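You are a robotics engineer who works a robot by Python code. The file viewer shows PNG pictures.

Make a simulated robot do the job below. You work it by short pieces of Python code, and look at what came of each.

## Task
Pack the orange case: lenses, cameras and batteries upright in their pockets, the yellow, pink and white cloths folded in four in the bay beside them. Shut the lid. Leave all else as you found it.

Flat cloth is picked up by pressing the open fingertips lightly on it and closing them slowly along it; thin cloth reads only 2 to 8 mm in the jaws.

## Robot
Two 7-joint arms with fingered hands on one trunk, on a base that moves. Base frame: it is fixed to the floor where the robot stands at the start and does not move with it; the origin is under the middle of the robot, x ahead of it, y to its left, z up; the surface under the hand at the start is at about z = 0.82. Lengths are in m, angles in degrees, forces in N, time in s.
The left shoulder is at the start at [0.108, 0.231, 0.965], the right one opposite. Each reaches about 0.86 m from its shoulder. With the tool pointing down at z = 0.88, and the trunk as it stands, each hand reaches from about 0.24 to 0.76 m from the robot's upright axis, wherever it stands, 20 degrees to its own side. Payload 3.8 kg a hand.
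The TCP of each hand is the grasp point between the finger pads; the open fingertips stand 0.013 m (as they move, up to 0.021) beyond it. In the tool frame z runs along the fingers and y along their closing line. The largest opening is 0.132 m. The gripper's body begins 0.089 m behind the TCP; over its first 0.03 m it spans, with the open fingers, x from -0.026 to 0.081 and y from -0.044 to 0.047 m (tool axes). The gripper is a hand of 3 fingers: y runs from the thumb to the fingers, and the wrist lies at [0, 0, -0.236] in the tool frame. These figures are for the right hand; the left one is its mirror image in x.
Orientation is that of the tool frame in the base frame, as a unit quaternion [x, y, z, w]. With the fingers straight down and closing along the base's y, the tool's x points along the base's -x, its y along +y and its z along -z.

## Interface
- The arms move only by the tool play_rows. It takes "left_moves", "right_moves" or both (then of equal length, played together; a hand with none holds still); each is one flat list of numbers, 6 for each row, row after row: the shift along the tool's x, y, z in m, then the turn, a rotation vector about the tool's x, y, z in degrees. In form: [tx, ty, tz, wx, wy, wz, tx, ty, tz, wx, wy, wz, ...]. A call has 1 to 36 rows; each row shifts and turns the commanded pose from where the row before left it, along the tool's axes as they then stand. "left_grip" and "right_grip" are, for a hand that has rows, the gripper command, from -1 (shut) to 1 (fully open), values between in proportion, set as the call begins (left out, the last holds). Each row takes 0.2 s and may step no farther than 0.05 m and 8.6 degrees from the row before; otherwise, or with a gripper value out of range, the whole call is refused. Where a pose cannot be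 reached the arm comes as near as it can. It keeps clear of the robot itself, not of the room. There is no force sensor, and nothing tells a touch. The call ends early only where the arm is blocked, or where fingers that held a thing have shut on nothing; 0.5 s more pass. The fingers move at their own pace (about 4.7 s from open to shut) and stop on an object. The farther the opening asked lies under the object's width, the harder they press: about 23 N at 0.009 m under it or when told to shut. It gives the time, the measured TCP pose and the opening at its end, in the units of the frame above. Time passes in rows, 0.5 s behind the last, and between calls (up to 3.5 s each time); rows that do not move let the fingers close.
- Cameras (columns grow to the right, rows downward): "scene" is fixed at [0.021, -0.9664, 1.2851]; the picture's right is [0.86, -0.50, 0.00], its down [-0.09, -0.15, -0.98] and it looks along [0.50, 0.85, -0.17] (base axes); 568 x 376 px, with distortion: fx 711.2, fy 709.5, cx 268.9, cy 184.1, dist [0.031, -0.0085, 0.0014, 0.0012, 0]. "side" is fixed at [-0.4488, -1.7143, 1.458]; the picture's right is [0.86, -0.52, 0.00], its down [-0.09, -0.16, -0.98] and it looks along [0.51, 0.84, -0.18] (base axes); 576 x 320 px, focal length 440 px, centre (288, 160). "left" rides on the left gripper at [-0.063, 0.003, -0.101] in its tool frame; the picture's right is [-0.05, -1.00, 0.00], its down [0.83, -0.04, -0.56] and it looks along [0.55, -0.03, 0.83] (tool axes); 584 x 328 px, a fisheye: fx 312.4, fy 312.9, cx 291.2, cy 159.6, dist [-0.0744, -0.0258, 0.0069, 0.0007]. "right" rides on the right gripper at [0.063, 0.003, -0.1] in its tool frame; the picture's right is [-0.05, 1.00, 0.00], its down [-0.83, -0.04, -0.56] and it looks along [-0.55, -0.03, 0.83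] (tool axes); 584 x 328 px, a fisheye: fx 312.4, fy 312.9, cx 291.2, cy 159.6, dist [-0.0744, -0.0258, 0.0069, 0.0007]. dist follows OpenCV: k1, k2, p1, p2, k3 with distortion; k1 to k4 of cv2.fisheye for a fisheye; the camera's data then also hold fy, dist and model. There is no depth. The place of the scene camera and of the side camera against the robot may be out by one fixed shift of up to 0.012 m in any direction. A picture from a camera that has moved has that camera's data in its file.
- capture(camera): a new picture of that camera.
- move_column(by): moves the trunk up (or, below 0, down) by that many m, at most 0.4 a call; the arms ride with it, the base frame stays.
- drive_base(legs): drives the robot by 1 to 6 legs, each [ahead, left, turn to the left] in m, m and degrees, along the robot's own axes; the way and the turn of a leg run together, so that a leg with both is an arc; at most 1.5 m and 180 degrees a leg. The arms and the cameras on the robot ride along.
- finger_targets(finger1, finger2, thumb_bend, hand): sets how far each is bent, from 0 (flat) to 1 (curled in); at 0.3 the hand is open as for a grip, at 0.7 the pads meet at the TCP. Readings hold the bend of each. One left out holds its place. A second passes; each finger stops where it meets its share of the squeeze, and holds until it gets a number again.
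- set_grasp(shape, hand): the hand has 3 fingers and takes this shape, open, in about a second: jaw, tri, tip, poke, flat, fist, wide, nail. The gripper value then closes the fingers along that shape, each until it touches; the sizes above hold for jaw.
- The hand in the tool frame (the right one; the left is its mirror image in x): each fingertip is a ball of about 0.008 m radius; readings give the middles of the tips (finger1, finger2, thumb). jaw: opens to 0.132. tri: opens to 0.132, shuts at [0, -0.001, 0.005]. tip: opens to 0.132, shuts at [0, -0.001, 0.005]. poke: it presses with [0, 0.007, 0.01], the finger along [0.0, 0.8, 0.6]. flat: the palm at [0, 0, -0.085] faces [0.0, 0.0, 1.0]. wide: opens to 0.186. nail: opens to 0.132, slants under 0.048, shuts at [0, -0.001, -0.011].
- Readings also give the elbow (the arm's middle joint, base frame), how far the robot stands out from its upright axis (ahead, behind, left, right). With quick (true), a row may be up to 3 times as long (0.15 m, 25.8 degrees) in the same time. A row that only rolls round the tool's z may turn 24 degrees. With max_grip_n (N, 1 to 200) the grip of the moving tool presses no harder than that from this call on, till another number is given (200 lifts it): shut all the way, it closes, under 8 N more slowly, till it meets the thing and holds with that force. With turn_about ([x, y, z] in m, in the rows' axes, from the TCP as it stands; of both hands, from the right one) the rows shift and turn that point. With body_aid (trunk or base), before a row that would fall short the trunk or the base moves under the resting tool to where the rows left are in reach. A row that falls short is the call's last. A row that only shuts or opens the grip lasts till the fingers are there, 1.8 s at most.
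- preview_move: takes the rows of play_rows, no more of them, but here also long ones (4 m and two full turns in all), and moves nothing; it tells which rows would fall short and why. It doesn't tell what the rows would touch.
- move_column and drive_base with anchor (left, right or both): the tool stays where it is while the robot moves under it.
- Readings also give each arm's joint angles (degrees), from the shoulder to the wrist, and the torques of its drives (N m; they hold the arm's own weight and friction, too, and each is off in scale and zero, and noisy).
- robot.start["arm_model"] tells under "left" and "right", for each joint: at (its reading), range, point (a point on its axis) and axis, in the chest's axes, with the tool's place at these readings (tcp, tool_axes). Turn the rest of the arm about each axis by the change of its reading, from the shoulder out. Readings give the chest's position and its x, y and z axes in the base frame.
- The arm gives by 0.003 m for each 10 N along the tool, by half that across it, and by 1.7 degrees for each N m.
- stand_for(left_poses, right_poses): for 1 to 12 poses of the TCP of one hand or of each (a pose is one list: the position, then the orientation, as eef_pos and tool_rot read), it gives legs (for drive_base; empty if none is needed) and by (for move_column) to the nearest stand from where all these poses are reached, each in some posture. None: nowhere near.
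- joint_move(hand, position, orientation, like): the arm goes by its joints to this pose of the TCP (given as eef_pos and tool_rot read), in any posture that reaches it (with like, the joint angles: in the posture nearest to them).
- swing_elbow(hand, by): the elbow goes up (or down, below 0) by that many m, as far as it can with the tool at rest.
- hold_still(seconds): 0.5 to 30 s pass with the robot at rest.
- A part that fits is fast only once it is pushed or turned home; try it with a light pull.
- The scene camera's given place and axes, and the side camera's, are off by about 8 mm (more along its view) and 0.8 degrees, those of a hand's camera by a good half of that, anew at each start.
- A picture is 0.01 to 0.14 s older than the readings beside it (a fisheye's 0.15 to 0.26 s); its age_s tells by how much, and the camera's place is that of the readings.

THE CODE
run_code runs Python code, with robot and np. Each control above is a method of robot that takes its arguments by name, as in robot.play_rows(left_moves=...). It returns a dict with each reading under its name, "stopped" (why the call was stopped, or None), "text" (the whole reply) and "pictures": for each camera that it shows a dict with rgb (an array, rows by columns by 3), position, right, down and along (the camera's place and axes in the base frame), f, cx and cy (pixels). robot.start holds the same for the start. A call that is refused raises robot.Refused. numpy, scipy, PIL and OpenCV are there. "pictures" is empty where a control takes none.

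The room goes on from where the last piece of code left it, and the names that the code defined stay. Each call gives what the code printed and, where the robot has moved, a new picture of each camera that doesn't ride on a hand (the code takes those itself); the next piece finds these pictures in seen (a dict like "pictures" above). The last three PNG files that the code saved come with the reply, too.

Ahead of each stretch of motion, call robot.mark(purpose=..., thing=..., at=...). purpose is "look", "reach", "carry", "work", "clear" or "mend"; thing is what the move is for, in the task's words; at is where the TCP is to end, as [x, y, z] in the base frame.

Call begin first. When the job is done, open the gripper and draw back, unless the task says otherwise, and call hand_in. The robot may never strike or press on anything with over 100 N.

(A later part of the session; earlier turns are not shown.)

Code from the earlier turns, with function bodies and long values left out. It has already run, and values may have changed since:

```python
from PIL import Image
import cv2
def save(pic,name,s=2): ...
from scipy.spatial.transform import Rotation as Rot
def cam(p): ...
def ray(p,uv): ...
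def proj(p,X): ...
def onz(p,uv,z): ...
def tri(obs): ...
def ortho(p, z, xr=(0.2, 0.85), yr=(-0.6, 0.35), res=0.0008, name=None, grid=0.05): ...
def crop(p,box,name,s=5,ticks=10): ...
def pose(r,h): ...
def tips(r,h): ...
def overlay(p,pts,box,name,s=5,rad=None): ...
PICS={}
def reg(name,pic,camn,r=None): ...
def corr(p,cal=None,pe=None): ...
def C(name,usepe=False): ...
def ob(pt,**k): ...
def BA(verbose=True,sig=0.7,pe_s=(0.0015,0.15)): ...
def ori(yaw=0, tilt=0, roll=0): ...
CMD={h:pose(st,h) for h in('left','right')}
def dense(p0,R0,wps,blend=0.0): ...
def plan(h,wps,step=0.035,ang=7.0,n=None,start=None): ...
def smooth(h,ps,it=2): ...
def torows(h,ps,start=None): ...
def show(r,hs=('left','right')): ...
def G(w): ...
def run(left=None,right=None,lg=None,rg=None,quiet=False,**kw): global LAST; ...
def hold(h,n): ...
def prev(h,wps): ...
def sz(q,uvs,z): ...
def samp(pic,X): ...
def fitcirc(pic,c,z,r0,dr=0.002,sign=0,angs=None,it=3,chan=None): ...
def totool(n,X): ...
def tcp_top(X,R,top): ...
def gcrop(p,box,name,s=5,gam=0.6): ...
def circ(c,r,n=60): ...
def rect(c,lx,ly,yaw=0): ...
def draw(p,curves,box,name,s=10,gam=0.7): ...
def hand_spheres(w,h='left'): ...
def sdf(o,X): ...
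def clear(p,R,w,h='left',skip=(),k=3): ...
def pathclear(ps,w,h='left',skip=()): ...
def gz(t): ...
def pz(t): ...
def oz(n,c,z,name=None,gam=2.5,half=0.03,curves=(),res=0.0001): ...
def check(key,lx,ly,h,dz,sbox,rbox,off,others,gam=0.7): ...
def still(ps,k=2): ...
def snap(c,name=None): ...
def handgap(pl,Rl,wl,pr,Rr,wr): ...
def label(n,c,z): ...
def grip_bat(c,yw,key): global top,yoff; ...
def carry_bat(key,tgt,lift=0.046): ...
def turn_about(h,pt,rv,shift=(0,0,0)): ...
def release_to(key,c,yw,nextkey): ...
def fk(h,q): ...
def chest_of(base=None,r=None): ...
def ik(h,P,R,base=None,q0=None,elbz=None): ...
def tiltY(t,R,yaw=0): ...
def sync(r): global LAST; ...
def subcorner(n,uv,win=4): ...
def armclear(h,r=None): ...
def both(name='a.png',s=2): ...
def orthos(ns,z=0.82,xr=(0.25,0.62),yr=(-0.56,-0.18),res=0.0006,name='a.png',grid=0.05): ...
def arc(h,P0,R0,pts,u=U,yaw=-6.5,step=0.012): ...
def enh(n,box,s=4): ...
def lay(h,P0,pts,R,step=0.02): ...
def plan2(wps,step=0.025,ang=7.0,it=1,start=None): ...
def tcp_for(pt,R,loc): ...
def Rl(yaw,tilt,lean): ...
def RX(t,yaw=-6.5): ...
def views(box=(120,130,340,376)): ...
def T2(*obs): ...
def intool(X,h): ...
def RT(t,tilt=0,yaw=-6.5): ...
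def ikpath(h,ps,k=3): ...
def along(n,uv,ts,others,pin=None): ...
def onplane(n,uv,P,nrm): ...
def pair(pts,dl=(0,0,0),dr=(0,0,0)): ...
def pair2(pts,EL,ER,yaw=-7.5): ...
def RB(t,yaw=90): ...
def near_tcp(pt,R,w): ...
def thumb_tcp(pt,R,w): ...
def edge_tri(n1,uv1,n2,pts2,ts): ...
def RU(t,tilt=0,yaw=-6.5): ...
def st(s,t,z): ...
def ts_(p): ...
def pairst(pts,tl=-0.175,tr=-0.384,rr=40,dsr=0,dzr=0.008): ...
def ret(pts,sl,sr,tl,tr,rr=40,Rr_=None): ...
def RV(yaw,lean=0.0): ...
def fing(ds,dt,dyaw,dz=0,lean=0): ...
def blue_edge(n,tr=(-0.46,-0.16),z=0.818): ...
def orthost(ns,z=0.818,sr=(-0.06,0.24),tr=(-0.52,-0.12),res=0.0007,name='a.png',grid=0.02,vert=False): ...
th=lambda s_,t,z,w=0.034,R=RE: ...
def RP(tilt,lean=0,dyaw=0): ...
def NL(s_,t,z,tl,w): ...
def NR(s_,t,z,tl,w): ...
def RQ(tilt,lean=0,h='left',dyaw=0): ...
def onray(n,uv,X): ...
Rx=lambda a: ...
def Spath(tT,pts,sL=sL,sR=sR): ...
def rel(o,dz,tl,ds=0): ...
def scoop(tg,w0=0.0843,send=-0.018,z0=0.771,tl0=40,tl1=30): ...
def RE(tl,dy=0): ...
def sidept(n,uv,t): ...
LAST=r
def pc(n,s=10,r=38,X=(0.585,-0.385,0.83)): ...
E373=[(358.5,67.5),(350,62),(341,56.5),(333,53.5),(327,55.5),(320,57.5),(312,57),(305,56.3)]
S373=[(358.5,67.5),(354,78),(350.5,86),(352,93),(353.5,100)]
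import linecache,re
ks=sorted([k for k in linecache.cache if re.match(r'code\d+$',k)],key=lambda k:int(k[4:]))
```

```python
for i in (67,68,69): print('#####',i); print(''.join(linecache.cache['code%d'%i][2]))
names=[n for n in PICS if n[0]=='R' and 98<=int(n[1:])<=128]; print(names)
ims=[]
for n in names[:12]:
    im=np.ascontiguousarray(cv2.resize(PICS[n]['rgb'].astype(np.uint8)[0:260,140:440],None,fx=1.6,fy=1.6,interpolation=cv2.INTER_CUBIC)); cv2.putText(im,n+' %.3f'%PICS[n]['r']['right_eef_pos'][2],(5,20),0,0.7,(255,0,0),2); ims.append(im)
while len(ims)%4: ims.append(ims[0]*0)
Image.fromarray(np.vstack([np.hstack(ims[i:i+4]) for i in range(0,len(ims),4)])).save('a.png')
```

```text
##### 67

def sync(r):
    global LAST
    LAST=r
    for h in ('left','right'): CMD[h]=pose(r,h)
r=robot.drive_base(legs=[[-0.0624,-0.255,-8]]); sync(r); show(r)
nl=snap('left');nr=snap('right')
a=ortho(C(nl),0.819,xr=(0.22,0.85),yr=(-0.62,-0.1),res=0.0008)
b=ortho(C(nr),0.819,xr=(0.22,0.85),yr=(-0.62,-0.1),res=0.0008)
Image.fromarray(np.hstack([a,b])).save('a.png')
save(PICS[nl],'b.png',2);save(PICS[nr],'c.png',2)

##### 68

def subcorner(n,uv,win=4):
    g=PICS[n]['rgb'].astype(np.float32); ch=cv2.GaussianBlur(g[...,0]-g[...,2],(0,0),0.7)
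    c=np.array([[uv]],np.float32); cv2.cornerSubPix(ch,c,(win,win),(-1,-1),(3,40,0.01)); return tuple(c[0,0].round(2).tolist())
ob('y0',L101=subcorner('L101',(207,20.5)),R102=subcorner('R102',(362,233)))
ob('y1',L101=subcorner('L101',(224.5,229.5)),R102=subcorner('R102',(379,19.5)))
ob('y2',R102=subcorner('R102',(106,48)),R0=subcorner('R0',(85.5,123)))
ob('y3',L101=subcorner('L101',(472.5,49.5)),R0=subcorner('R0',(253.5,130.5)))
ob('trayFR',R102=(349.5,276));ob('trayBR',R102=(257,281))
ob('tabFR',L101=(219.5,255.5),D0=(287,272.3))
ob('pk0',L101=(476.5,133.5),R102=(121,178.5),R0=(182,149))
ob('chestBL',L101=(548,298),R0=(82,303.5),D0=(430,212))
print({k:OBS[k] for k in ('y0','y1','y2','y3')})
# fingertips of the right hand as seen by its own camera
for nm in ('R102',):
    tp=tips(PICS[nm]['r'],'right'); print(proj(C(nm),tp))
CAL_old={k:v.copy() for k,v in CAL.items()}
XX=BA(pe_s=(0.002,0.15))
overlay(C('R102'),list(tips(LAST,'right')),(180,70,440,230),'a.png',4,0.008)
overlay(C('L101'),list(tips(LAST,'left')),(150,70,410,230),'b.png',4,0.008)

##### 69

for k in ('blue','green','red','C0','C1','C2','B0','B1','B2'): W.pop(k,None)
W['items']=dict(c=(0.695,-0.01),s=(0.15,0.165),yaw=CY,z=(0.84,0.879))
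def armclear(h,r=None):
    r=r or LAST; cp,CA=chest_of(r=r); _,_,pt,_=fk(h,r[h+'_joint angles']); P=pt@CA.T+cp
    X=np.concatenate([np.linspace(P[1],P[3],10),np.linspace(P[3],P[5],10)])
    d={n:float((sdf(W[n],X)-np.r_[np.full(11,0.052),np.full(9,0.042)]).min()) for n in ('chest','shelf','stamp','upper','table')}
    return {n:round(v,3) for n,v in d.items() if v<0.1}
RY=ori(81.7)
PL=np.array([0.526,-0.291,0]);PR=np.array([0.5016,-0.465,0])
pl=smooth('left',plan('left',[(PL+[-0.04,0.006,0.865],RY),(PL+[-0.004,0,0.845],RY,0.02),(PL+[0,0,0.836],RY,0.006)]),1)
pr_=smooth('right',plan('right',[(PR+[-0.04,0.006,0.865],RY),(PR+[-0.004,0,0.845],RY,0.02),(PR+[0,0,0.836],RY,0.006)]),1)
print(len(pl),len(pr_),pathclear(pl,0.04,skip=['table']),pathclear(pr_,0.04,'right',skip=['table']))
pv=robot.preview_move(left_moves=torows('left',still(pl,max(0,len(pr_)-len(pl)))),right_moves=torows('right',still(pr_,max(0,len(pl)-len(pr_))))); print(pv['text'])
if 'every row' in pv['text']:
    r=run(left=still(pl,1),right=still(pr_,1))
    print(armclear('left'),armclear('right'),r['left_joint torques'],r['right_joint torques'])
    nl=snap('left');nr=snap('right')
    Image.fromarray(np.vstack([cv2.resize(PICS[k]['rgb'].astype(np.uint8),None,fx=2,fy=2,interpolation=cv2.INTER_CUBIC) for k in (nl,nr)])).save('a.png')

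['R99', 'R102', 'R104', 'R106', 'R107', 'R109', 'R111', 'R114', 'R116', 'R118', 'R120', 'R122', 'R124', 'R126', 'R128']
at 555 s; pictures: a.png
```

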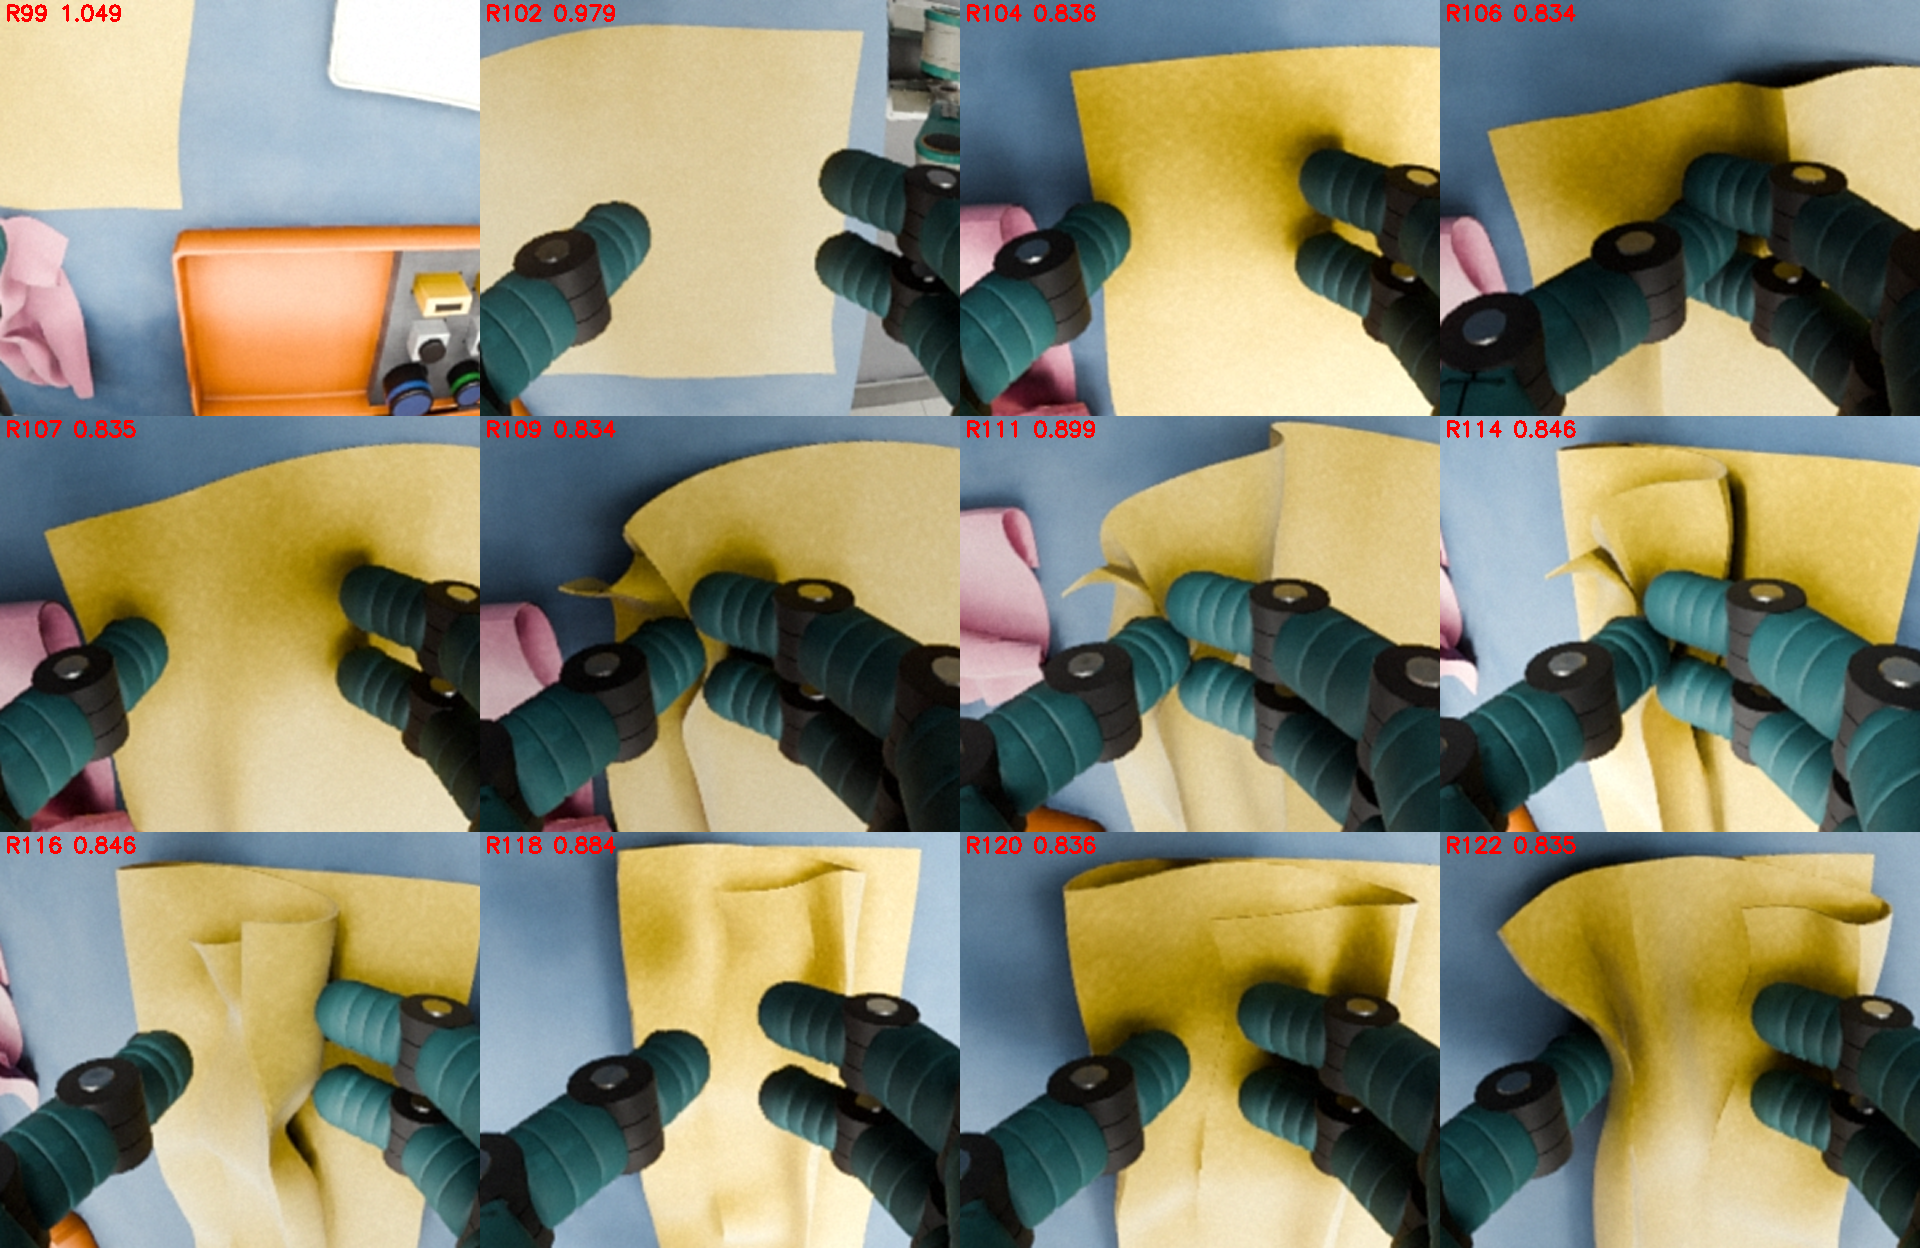

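```python
names=[n for n in PICS if n[0]=='L' and 146<=int(n[1:])<=176]; print(names)
ims=[]
for n in names[:12]:
    im=np.ascontiguousarray(cv2.resize(PICS[n]['rgb'].astype(np.uint8)[0:260,140:440],None,fx=1.6,fy=1.6,interpolation=cv2.INTER_CUBIC)); cv2.putText(im,n+' %.4f'%PICS[n]['r']['left_eef_pos'][2],(5,20),0,0.7,(255,0,0),2); ims.append(im)
while len(ims)%4: ims.append(ims[0]*0)
Image.fromarray(np.vstack([np.hstack(ims[i:i+4]) for i in range(0,len(ims),4)])).save('a.png')
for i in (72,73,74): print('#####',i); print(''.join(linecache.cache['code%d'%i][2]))
```

```text
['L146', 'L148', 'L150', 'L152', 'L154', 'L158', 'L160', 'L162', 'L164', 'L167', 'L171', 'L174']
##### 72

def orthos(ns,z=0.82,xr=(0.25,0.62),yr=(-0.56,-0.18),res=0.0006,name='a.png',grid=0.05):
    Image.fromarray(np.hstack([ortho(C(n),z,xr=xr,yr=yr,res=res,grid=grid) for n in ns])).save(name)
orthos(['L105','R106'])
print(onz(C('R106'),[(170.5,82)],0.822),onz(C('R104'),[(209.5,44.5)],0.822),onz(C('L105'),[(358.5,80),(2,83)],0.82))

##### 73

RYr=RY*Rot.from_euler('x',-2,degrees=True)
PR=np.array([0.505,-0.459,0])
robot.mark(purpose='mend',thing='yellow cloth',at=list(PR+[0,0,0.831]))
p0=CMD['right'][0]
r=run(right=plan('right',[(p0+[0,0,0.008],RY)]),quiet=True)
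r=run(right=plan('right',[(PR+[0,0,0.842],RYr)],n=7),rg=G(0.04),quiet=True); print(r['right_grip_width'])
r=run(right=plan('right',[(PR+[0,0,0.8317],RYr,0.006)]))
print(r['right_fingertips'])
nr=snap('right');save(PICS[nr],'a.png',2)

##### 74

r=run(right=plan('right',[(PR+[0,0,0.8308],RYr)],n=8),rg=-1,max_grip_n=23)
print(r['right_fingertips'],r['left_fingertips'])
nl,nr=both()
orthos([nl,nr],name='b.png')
at 555 s; pictures: a.png
```

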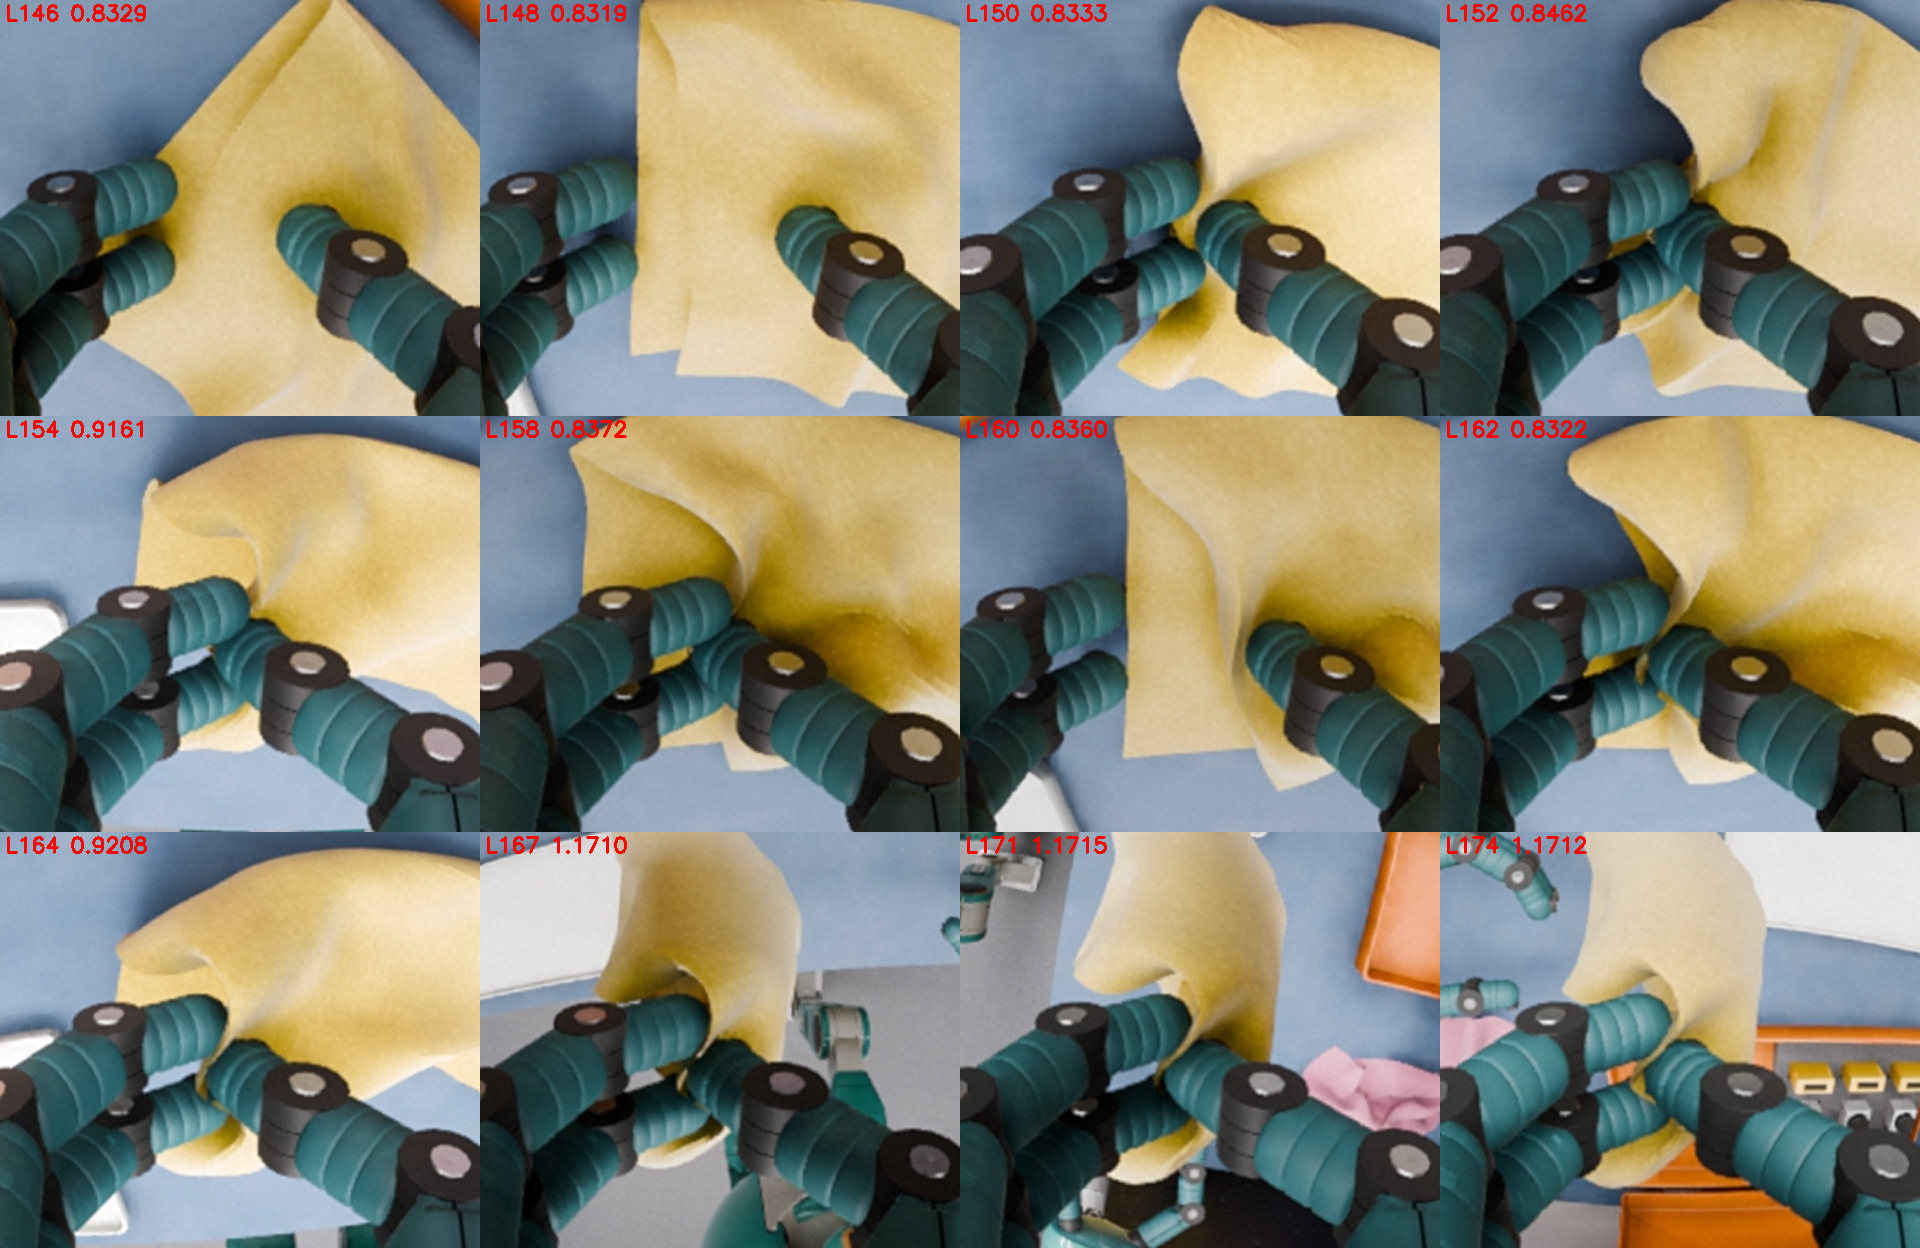

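```python
rows=[]
for n in PICS:
    r_=PICS[n].get('r')
    if r_ and 'right_fingertips' in r_ and r_.get('right_shape')=='jaw':
        rows.append((round(r_['right_grip_width'],3),)+tuple(np.round(np.array(r_['right_fingertips'])[:,1:].ravel(),4)))
seen_=set()
for x in sorted(rows):
    if x[0] not in seen_: seen_.add(x[0]); print([float(v) for v in x])
for n in ('R104','R106','R107','R109','R120','R122'):
    r_=PICS[n]['r']; print(n,r_['right_grip_width'],tips(r_,'right')[:,2].round(4),np.round(r_['right_eef_pos'],4))
```

```text
[0.0, -0.0028, 0.003, 0.0036, 0.006, -0.0024, 0.0033]
[0.001, -0.0027, 0.0043, -0.0019, 0.0038, -0.0149, 0.0026]
[0.003, -0.0025, 0.003, -0.0019, 0.0038, -0.0153, 0.0021]
[0.004, 0.0008, 0.0028, 0.0007, 0.0034, -0.0077, 0.0]
[0.005, -0.0016, 0.0027, 0.0003, 0.0032, -0.0165, 0.0018]
[0.012, 0.0126, 0.0058, 0.0122, 0.0044, -0.0135, 0.0032]
[0.013, 0.0137, 0.0048, 0.0145, 0.0047, -0.0151, 0.0038]
[0.021, 0.0173, 0.0039, 0.0175, 0.0042, -0.0169, 0.0033]
[0.025, 0.0191, 0.0051, 0.02, 0.0044, -0.0216, 0.0043]
[0.026, 0.0207, 0.0054, 0.0206, 0.0058, -0.0214, 0.0034]
[0.027, 0.0217, 0.0059, 0.0216, 0.0054, -0.0228, 0.0045]
[0.03, 0.0221, 0.0048, 0.0232, 0.0051, -0.0235, 0.0037]
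[0.032, 0.022, 0.0045, 0.0227, 0.0052, -0.024, 0.0043]
[0.036, 0.0216, 0.0048, 0.0211, 0.0041, -0.0277, 0.0035]
[0.041, 0.027, 0.0058, 0.0282, 0.0051, -0.0296, 0.0043]
[0.045, 0.0302, 0.0058, 0.0299, 0.0054, -0.0313, 0.0036]
[0.046, 0.0305, 0.0049, 0.0312, 0.0047, -0.0317, 0.0038]
[0.05, 0.0341, 0.0048, 0.033, 0.0057, -0.0328, 0.0043]
[0.051, 0.0324, 0.0052, 0.032, 0.005, -0.0346, 0.0041]
[0.059, 0.0379, 0.0051, 0.038, 0.0048, -0.038, 0.004]
[0.079, 0.0481, 0.0055, 0.0479, 0.0051, -0.0487, 0.0042]
[0.087, 0.0531, 0.0053, 0.0516, 0.0052, -0.0535, 0.004]
[0.132, 0.0735, 0.0044, 0.0738, 0.0045, -0.075, 0.0041]
R104 0.041 [0.8299 0.8307 0.8315] [ 0.5016 -0.4657  0.8358]
R106 0.0 [0.8294 0.8295 0.8317] [ 0.4938 -0.4658  0.8336]
R107 0.0408 [0.8304 0.8292 0.8298] [ 0.5052 -0.4595  0.8345]
R109 0.0055 [0.8308 0.8304 0.8313] [ 0.5045 -0.4587  0.8336]
R120 0.012 [0.8301 0.8314 0.8322] [ 0.3991 -0.4431  0.8356]
R122 0.0365 [0.8302 0.8309 0.8306] [ 0.3717 -0.4401  0.8346]
at 555 s; pictures: none, as the robot has not moved
```

```python
w0=0.042
Tb=np.array([0.606,-0.391,0.8315])
for psi,lam in [(40,18),(35,18),(40,22),(30,16)]:
    for tau,w in [(-4,w0),(-8,0.0)]:
        R=Rl(psi,lam,tau); p=tcp_for(Tb,R,[0,-w/2-0.008,0.004]); a=ik('right',p,R)
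        print(psi,lam,tau,p.round(3),clear(p,R,w,'right',skip=('table',),k=2),a,(p+R.apply([0.012,w/2+0.008,0.005])).round(4))
RP=Rl(38,18,-4); pP=tcp_for(Tb,RP,[0,-w0/2-0.008,0.004])
wps=[((0.50,-0.20,0.985),RT(-35,22,40) if False else (CMD['left'][1]*Rot.from_rotvec((CMD['left'][1].inv()*RX(-72,20)).as_rotvec()*0.45)),(0.475,-0.465,0.935),Rl(28,14,-6),0.03),
     ((0.375,-0.235,0.99),RX(-72,20),pP+[-0.012,-0.004,0.028],RP,0.03)]
Lp,Rp=plan2(wps,ang=7.8)
print(len(Lp),np.degrees((CMD['left'][1].inv()*RX(-72,20)).magnitude()),pathclear(Lp,0.03,'left'),pathclear(Rp,w0,'right'),min(handgap(a,A,0.03,b,B,w0) for (a,A),(b,B) in zip(Lp,Rp)))
pv=robot.preview_move(left_moves=torows('left',Lp),right_moves=torows('right',Rp)); print(pv['text'][:300])
```

```text
40 18 -4 [ 0.586 -0.37   0.837] [('shelf', 27.4), ('wallF', 55.4)] (array([ 109.,   29.,  -73.,   40.,   96.,  -71., -106.]), 0.0, array([ 0.262, -0.536,  1.077])) [ 0.5593 -0.3546  0.8307]
40 18 -8 [ 0.6   -0.386  0.836] [('shelf', 29.4), ('wallF', 80.3)] (array([ 112.,   18.,  -78.,   11.,  110.,  -75., -125.]), 1.8, array([ 0.265, -0.474,  1.078])) [ 0.5867 -0.3863  0.829 ]
35 18 -4 [ 0.588 -0.369  0.837] [('shelf', 27.9), ('wallF', 50.7)] (array([109.,  29., -74.,  42.,  94., -70., -99.]), 0.0, array([ 0.262, -0.538,  1.078])) [ 0.5627 -0.3506  0.8307]
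35 18 -8 [ 0.6   -0.386  0.836] [('shelf', 29.4), ('wallF', 78.6)] (array([ 110.,   22.,  -70.,   21.,  100.,  -74., -114.]), 0.0, array([ 0.265, -0.499,  1.076])) [ 0.5872 -0.3847  0.829 ]
40 22 -4 [ 0.586 -0.371  0.837] [('shelf', 35.1), ('wallF', 57.1)] (array([ 106.,   33.,  -72.,   48.,   95.,  -66., -103.]), 0.0, array([ 0.257, -0.563,  1.072])) [ 0.5594 -0.3545  0.8298]
40 22 -8 [ 0.6   -0.387  0.836] [('shelf', 35.1), ('wallF', 81.5)] (array([ 107.,   27.,  -69.,   30.,  100.,  -71., -117.]), 0.0, array([ 0.262, -0.531,  1.07 ])) [ 0.5868 -0.3862  0.8282]
30 16 -4 [ 0.59  -0.367  0.837] [('shelf', 25.0), ('wallF', 46.1)] (array([110.,  26., -75.,  38.,  94., -71., -95.]), 0.0, array([ 0.264, -0.522,  1.081])) [ 0.5663 -0.347   0.8311]
30 16 -8 [ 0.601 -0.385  0.836] [('shelf', 27.0), ('wallF', 76.5)] (array([ 111.,   19.,  -71.,   15.,   99.,  -75., -111.]), 0.0, array([ 0.265, -0.479,  1.079])) [ 0.5877 -0.3831  0.8294]
10 71.63774025707555 [('shelf', 35.5), ('wallF', 75.6), ('wallR', 90.5), ('tray', 105.5)] [('shelf', 4.3), ('table', 32.7), ('chest', 34.5), ('stamp', 62.2)] 0.15067267077938332
every row is in reach
left fingertips at the last pose, as now bent (base frame): [[0.355, -0.243, 0.978], [0.358, -0.25, 1.0], [0.396, -0.231, 0.989]]
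right fingertips at the last pose, as now bent (base frame): [[0.553, -0.363, 0.859], [0.571, -0.348, 0.867], [0.588, -0.388, 0.861]]
at 555 s; pictures: scene, side
```

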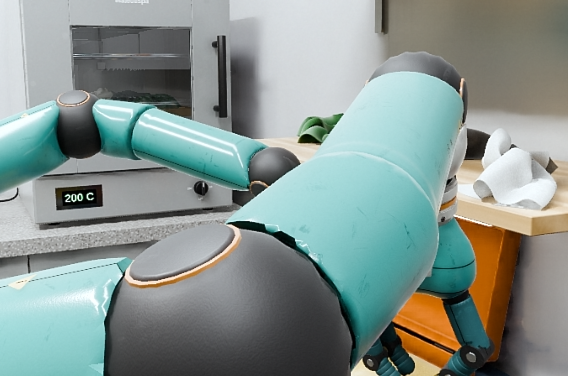

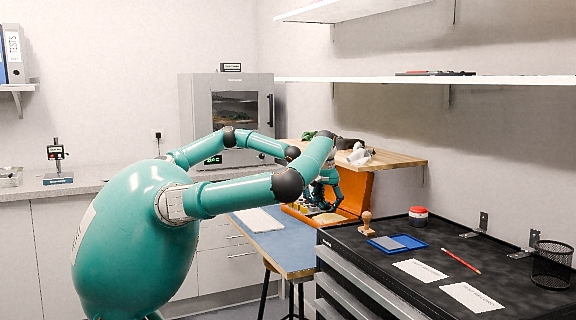

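```python
RP=Rl(38,20,-4); pP=tcp_for(Tb,RP,[0,-w0/2-0.008,0.004])
RLw=RX(-72,20); dR=(CMD['left'][1].inv()*RLw).as_rotvec(); RLk=lambda f: CMD['left'][1]*Rot.from_rotvec(dR*f)
wps=[((0.52,-0.20,0.975),RLk(0.35),(0.455,-0.46,0.935),Rl(25,17,-6),0.032),
     ((0.435,-0.215,0.988),RLk(0.72),(0.525,-0.40,0.878),Rl(34,22,-4),0.03),
     ((0.375,-0.235,0.99),RLw,pP+[-0.006,-0.002,0.02],RP,0.022)]
Lp,Rp=plan2(wps,ang=7.8)
print(len(Lp),pathclear(Lp,0.03,'left'),pathclear(Rp,w0,'right'))
pv=robot.preview_move(left_moves=torows('left',Lp),right_moves=torows('right',Rp)); print(pv['text'][:60])
if pv['text'].startswith('every row') and pathclear(Rp,w0,'right')[0][1]>14:
    robot.mark(purpose='reach',thing='pink cloth',at=list(map(float,pP)))
    r=run(left=still(Lp,1),right=still(Rp,1),lg=G(0.03),rg=G(w0))
    print(armclear('right'))
    nl,nr,s=views((260,130,520,376))
    orthos([nr],0.822,(0.53,0.66),(-0.45,-0.32),0.0002,'c.png',0.01)
```

```text
11 [('shelf', 36.6), ('wallF', 75.0), ('wallR', 90.1), ('tray', 105.5)] [('shelf', 13.9), ('table', 24.3), ('chest', 35.4), ('wallF', 60.3)]
every row is in reach
left fingertips at the last pose, as n
at 555 s; pictures: scene, side
```

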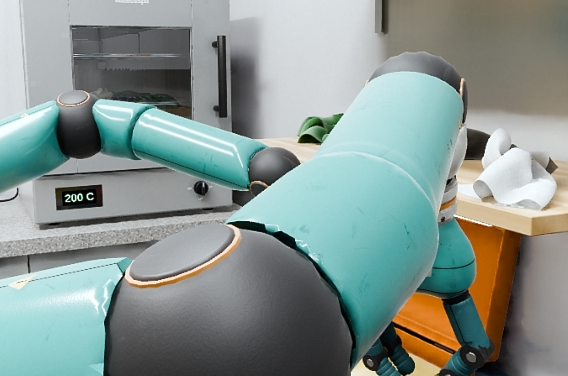

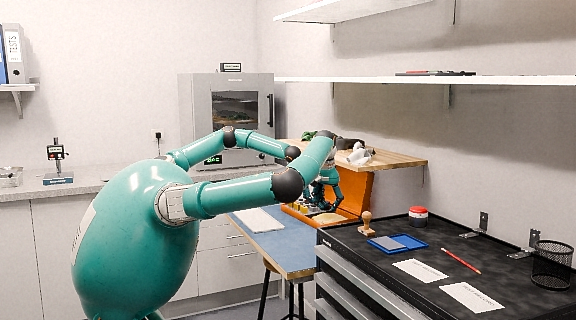

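```python
wps[-1]=((0.375,-0.235,0.99),RLw,pP+[-0.008,-0.003,0.014],Rl(38,21,-4),0.02)
Lp,Rp=plan2(wps,ang=7.8)
print(len(Lp),pathclear(Lp,0.03,'left'),pathclear(Rp,w0,'right'))
if pathclear(Rp,w0,'right')[0][1]>14:
    robot.mark(purpose='reach',thing='pink cloth',at=list(map(float,pP)))
    r=run(left=still(Lp,1),right=still(Rp,1),lg=G(0.03),rg=G(w0))
    print(armclear('right'))
    nl,nr,s=views((260,130,520,376))
    orthos([nr],0.822,(0.53,0.66),(-0.45,-0.32),0.0002,'c.png',0.01)
```

```text
12 [('shelf', 36.6), ('wallF', 75.0), ('wallR', 90.1), ('tray', 105.5)] [('table', 18.1), ('shelf', 22.6), ('chest', 35.4), ('wallF', 61.1)]
left pos [ 0.3746 -0.2356  0.9908] err mm [-0.4 -0.6  0.8] deg 0.3 w 0.031 bend [0.61, 0.61, 0.61] elb [0.1829, 0.243, 1.1349] q [89.2, 92.1, -71.6, 134.4, 57.3, -4.8, -58.5]
right pos [ 0.5774 -0.3721  0.8523] err mm [-1.3  0.6  1.1] deg 0.1 w 0.042 bend [0.57, 0.58, 0.57] elb [0.254, -0.572, 1.0778] q [106.6, 34.6, -70.3, 52.3, 92.1, -68.8, -97.4]
t 557.7 stopped None chest [-0.0731, -0.2524, 1.0926] base [-0.1091, -0.2449, -8.0]
{'chest': 0.079, 'shelf': 0.02}
pic L423
pic R424
pic S425
at 558 s; pictures: scene, side, a.png, b.png, c.png
```

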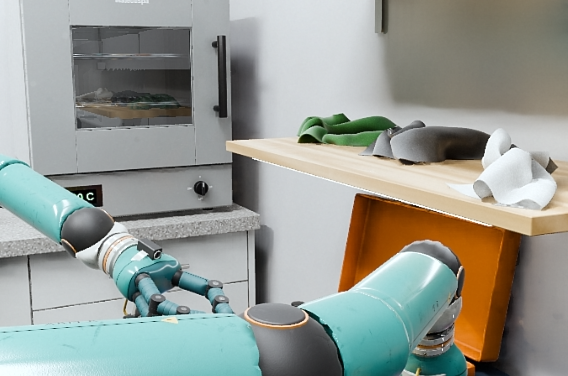

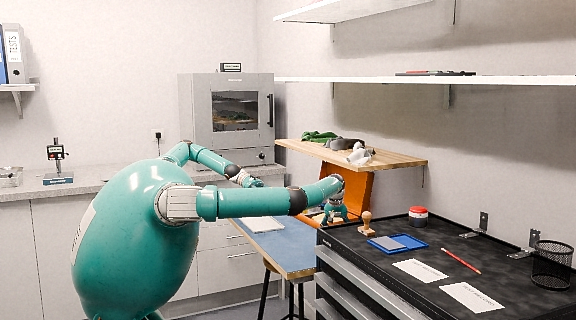

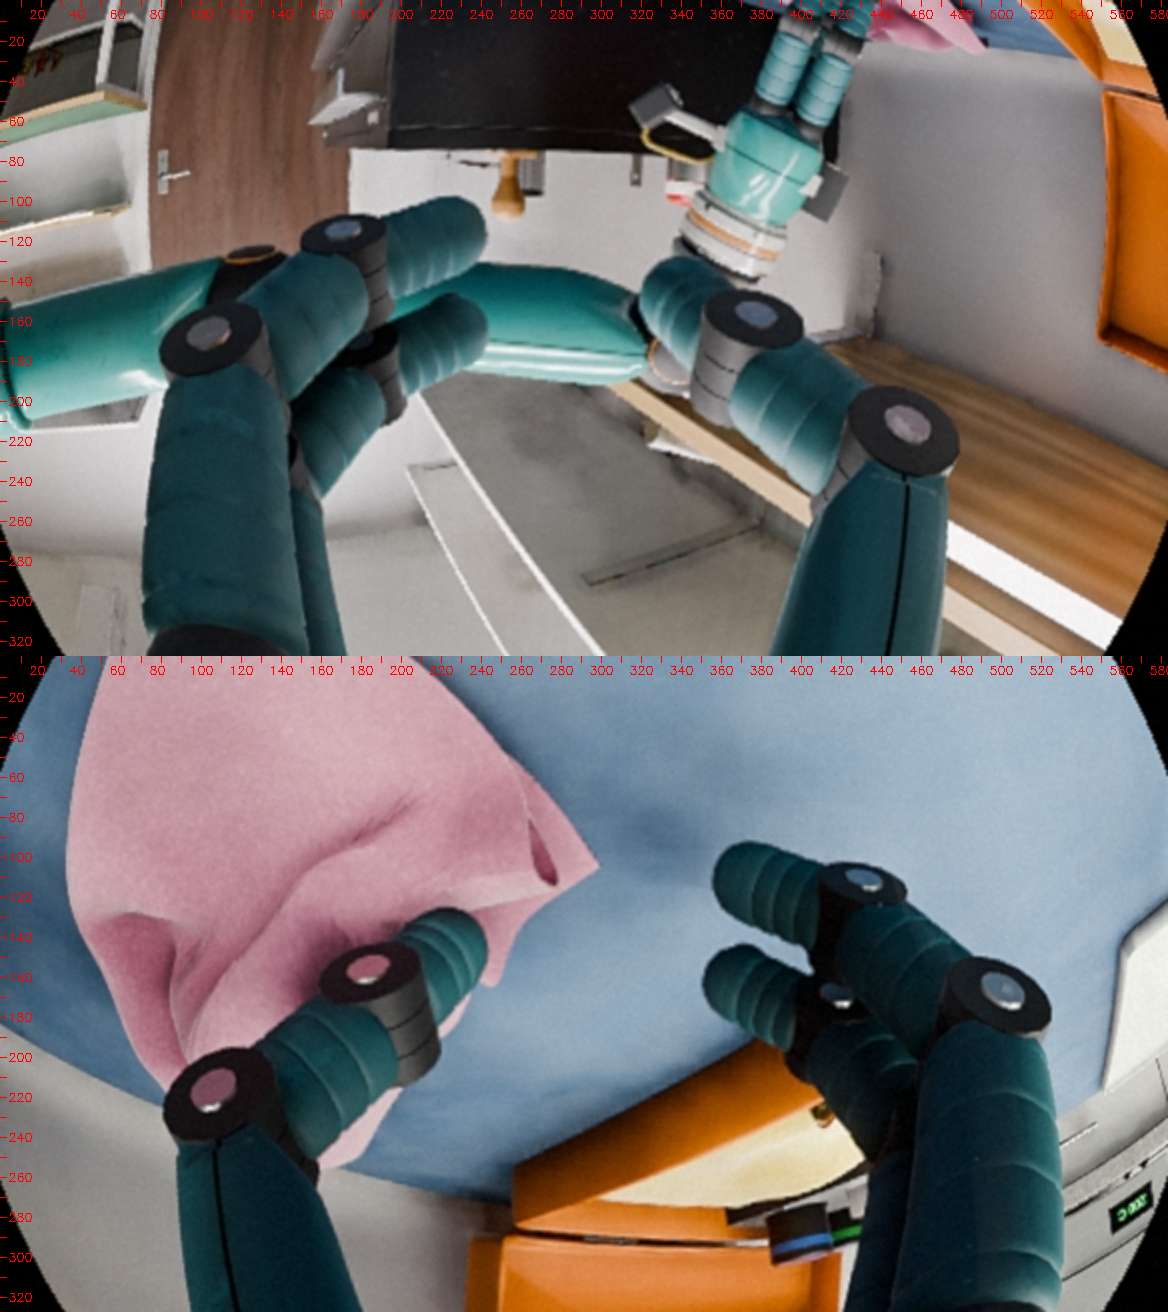

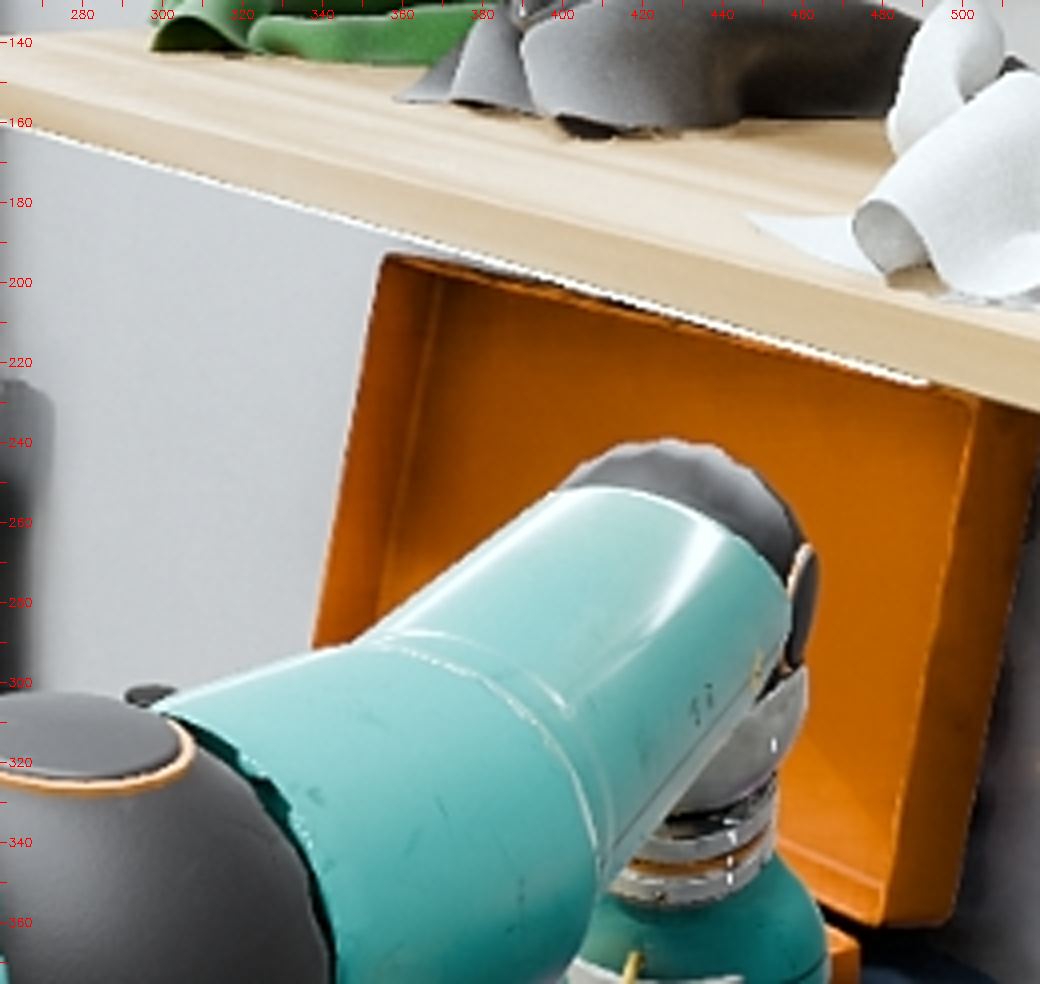

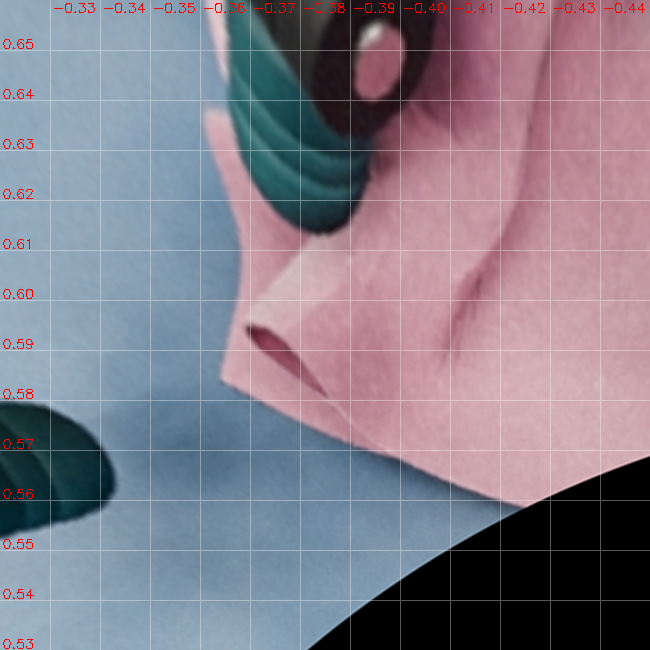

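```python
Image.fromarray(enh('R424',(150,10,330,180),7)).save('a.png')
Image.fromarray(enh('L423',(400,0,520,50),10)).save('b.png')
print(tips(LAST,'right').round(4), np.round(C('R424')['position'],3))
print(proj(C('R424'),[(0.583,-0.358,0.821),(0.559,-0.382,0.825),(0.5465,-0.412,0.8495),(0.6088,-0.37,0.822),(0.6213,-0.376,0.835),(0.611,-0.407,0.837)]).round(0))
```

```text
[[ 0.5514 -0.3549  0.8456]
 [ 0.5705 -0.3421  0.8532]
 [ 0.5975 -0.3944  0.8467]] [ 0.511 -0.434  0.921]
[[311. 107.]
 [303.  54.]
 [253.  27.]
 [259. 131.]
 [236. 162.]
 [184. 133.]]
at 558 s; pictures: a.png, b.png
```

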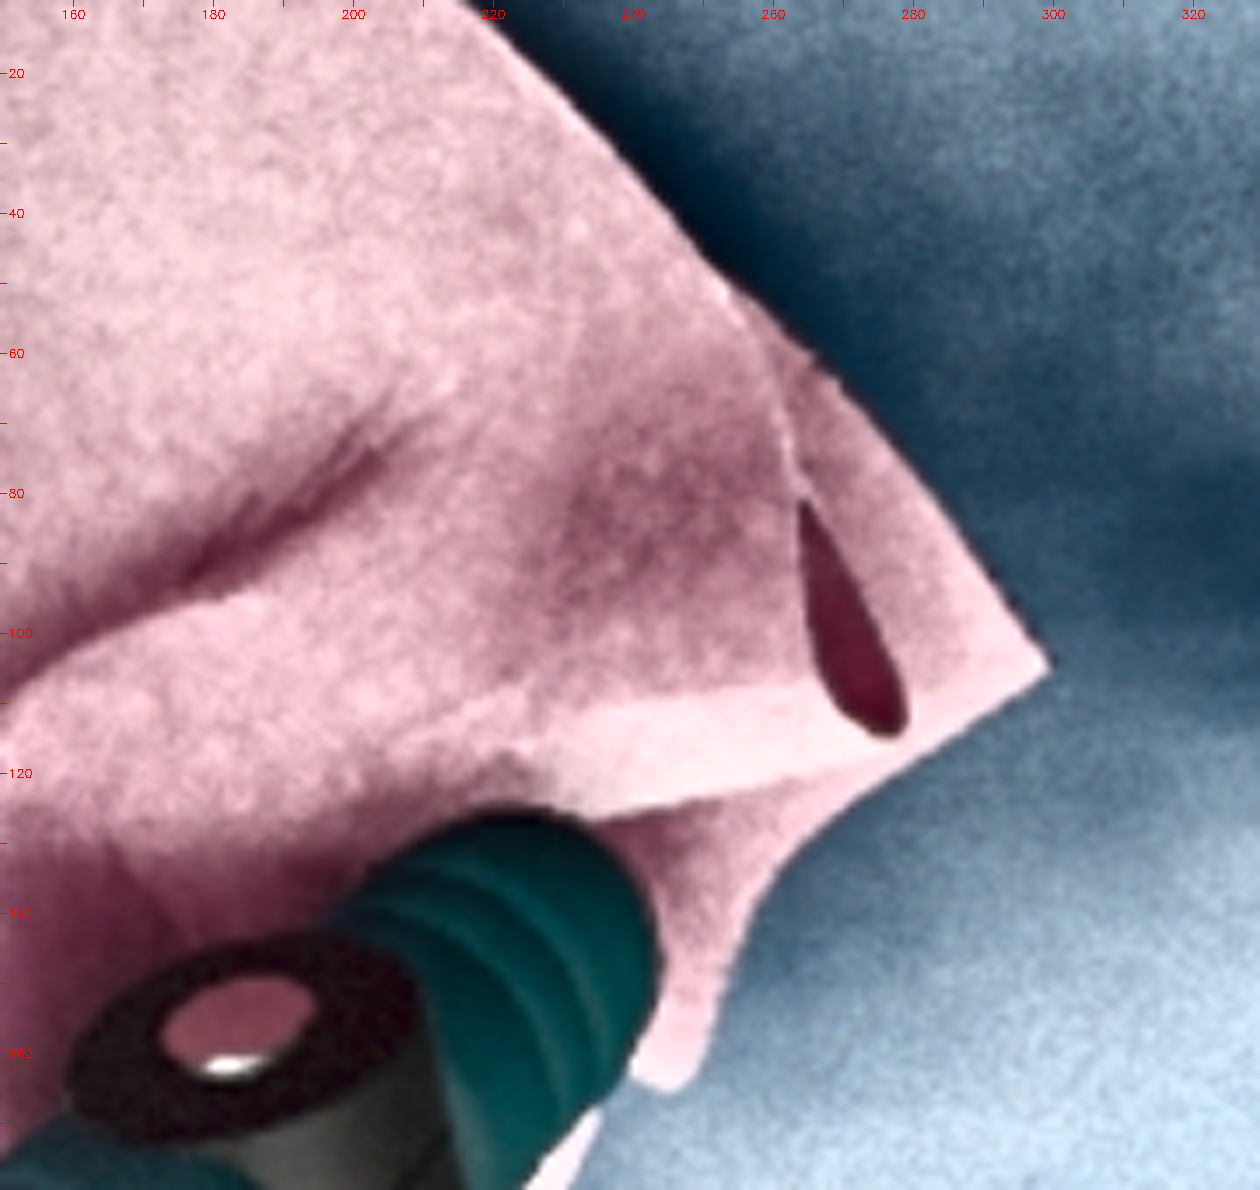

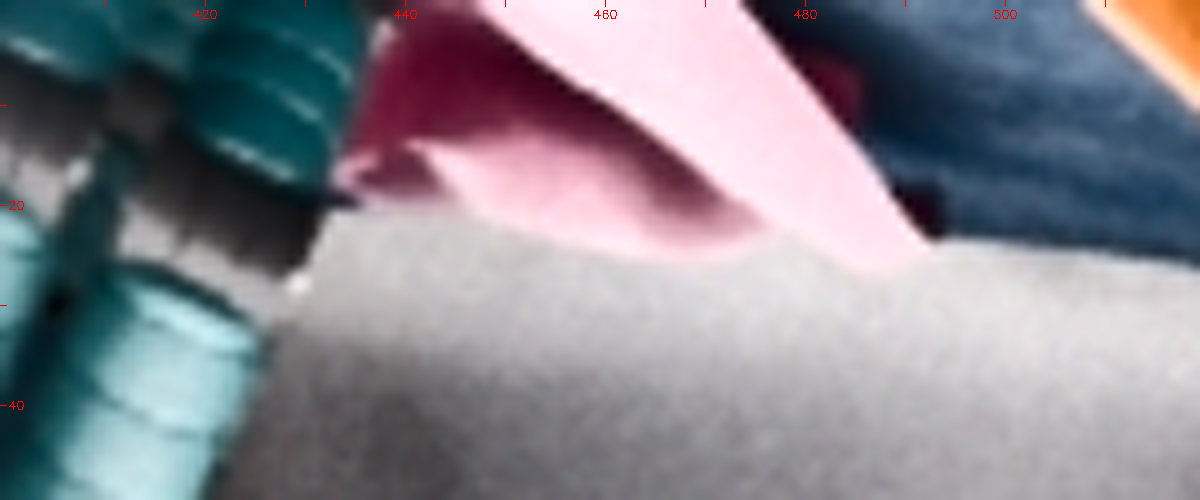

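```python
for uv,zs in [((299,105),[0.821]),((256,54),[0.823,0.83]),((276,113),[0.835,0.845]),((232,118),[0.835,0.845]),((190,112),[0.835,0.845,0.855]),((150,118),[0.84,0.855]),((215,0),[0.825,0.84]),((258,135),[0.822]),((245,163),[0.835])]:
    print(uv,[onz(C('R424'),[uv],z)[0].round(3).tolist() for z in zs])
d=snap('side'); Image.fromarray(enh(d,(305,185,370,240),14)).save('a.png')
```

```text
(299, 105) [[0.585, -0.364, 0.821]]
(256, 54) [[0.57, -0.396, 0.823], [0.566, -0.399, 0.83]]
(276, 113) [[0.583, -0.378, 0.835], [0.575, -0.385, 0.845]]
(232, 118) [[0.595, -0.392, 0.835], [0.585, -0.397, 0.845]]
(190, 112) [[0.6, -0.409, 0.835], [0.59, -0.412, 0.845], [0.579, -0.415, 0.855]]
(150, 118) [[0.606, -0.424, 0.84], [0.588, -0.426, 0.855]]
(215, 0) [[0.556, -0.422, 0.825], [0.549, -0.424, 0.84]]
(258, 135) [[0.612, -0.369, 0.822]]
(245, 163) [[0.62, -0.372, 0.835]]
pic D426
at 558 s; pictures: a.png
```

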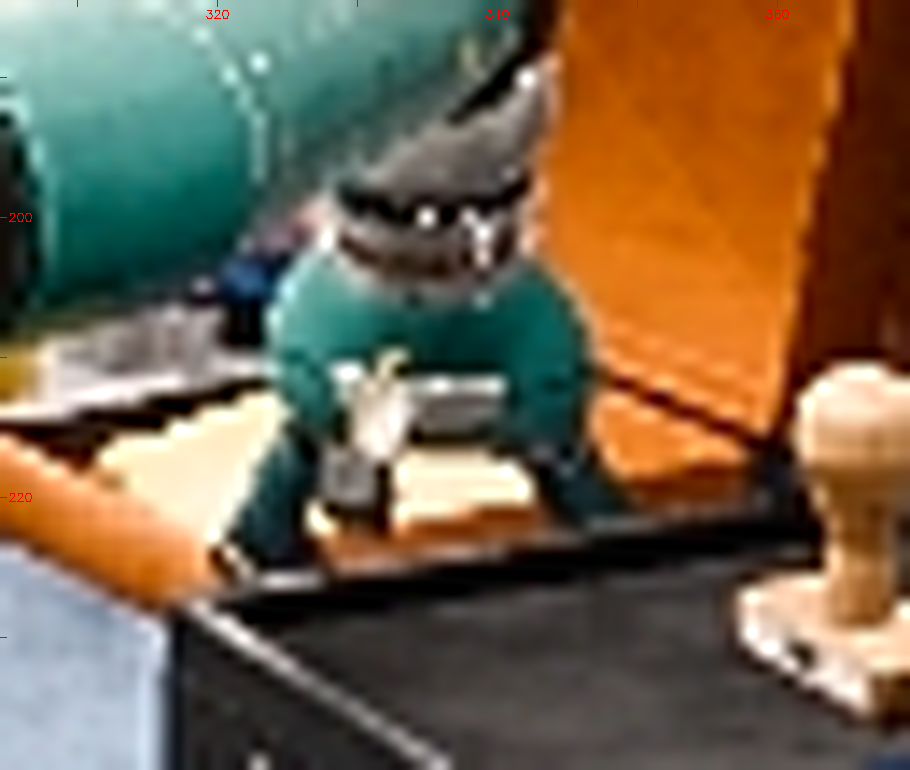

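```python
p0,R0=CMD['right']
dd=np.array([-0.45,-0.89,0])
wps=[(p0+dd*0.01+[0,0,-0.006],R0,0.008),(p0+dd*0.062+[0,0,-0.007],R0,0.012),(p0+dd*0.066+[0,0,0.024],Rl(38,27,-6),0.013)]
Rp=plan('right',wps)
print(len(Rp),pathclear(Rp,w0,'right'))
pv=robot.preview_move(right_moves=torows('right',Rp)); print(pv['text'][:60])
if pv['text'].startswith('every row') and pathclear(Rp,w0,'right',skip=('table',))[0][1]>12:
    robot.mark(purpose='mend',thing='pink cloth',at=list(map(float,Rp[-1][0])))
    r=run(right=still(Rp,1))
    print(armclear('right'))
    nr=snap('right'); Image.fromarray(crop(PICS[nr],(0,0,584,328),None,2)).save('a.png')
    orthos([nr],0.822,(0.53,0.66),(-0.47,-0.32),0.0002,'c.png',0.01)
```

```text
10 [('table', 11.1), ('shelf', 26.1), ('chest', 45.8), ('wallF', 65.7)]
every row is in reach
right fingertips at the last pose, as 
right pos [ 0.548  -0.4308  0.8767] err mm [-1.   0.6  1.5] deg 0.2 w 0.042 bend [0.57, 0.58, 0.57] elb [0.2169, -0.6611, 1.0809] q [101.4, 51.1, -66.9, 71.5, 94.8, -64.5, -96.5]
t 560.1 stopped None chest [-0.0729, -0.2522, 1.0918] base [-0.1091, -0.2449, -8.0]
{'chest': 0.078, 'shelf': 0.032, 'stamp': 0.076}
pic R427
at 560 s; pictures: scene, side, a.png, c.png
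```

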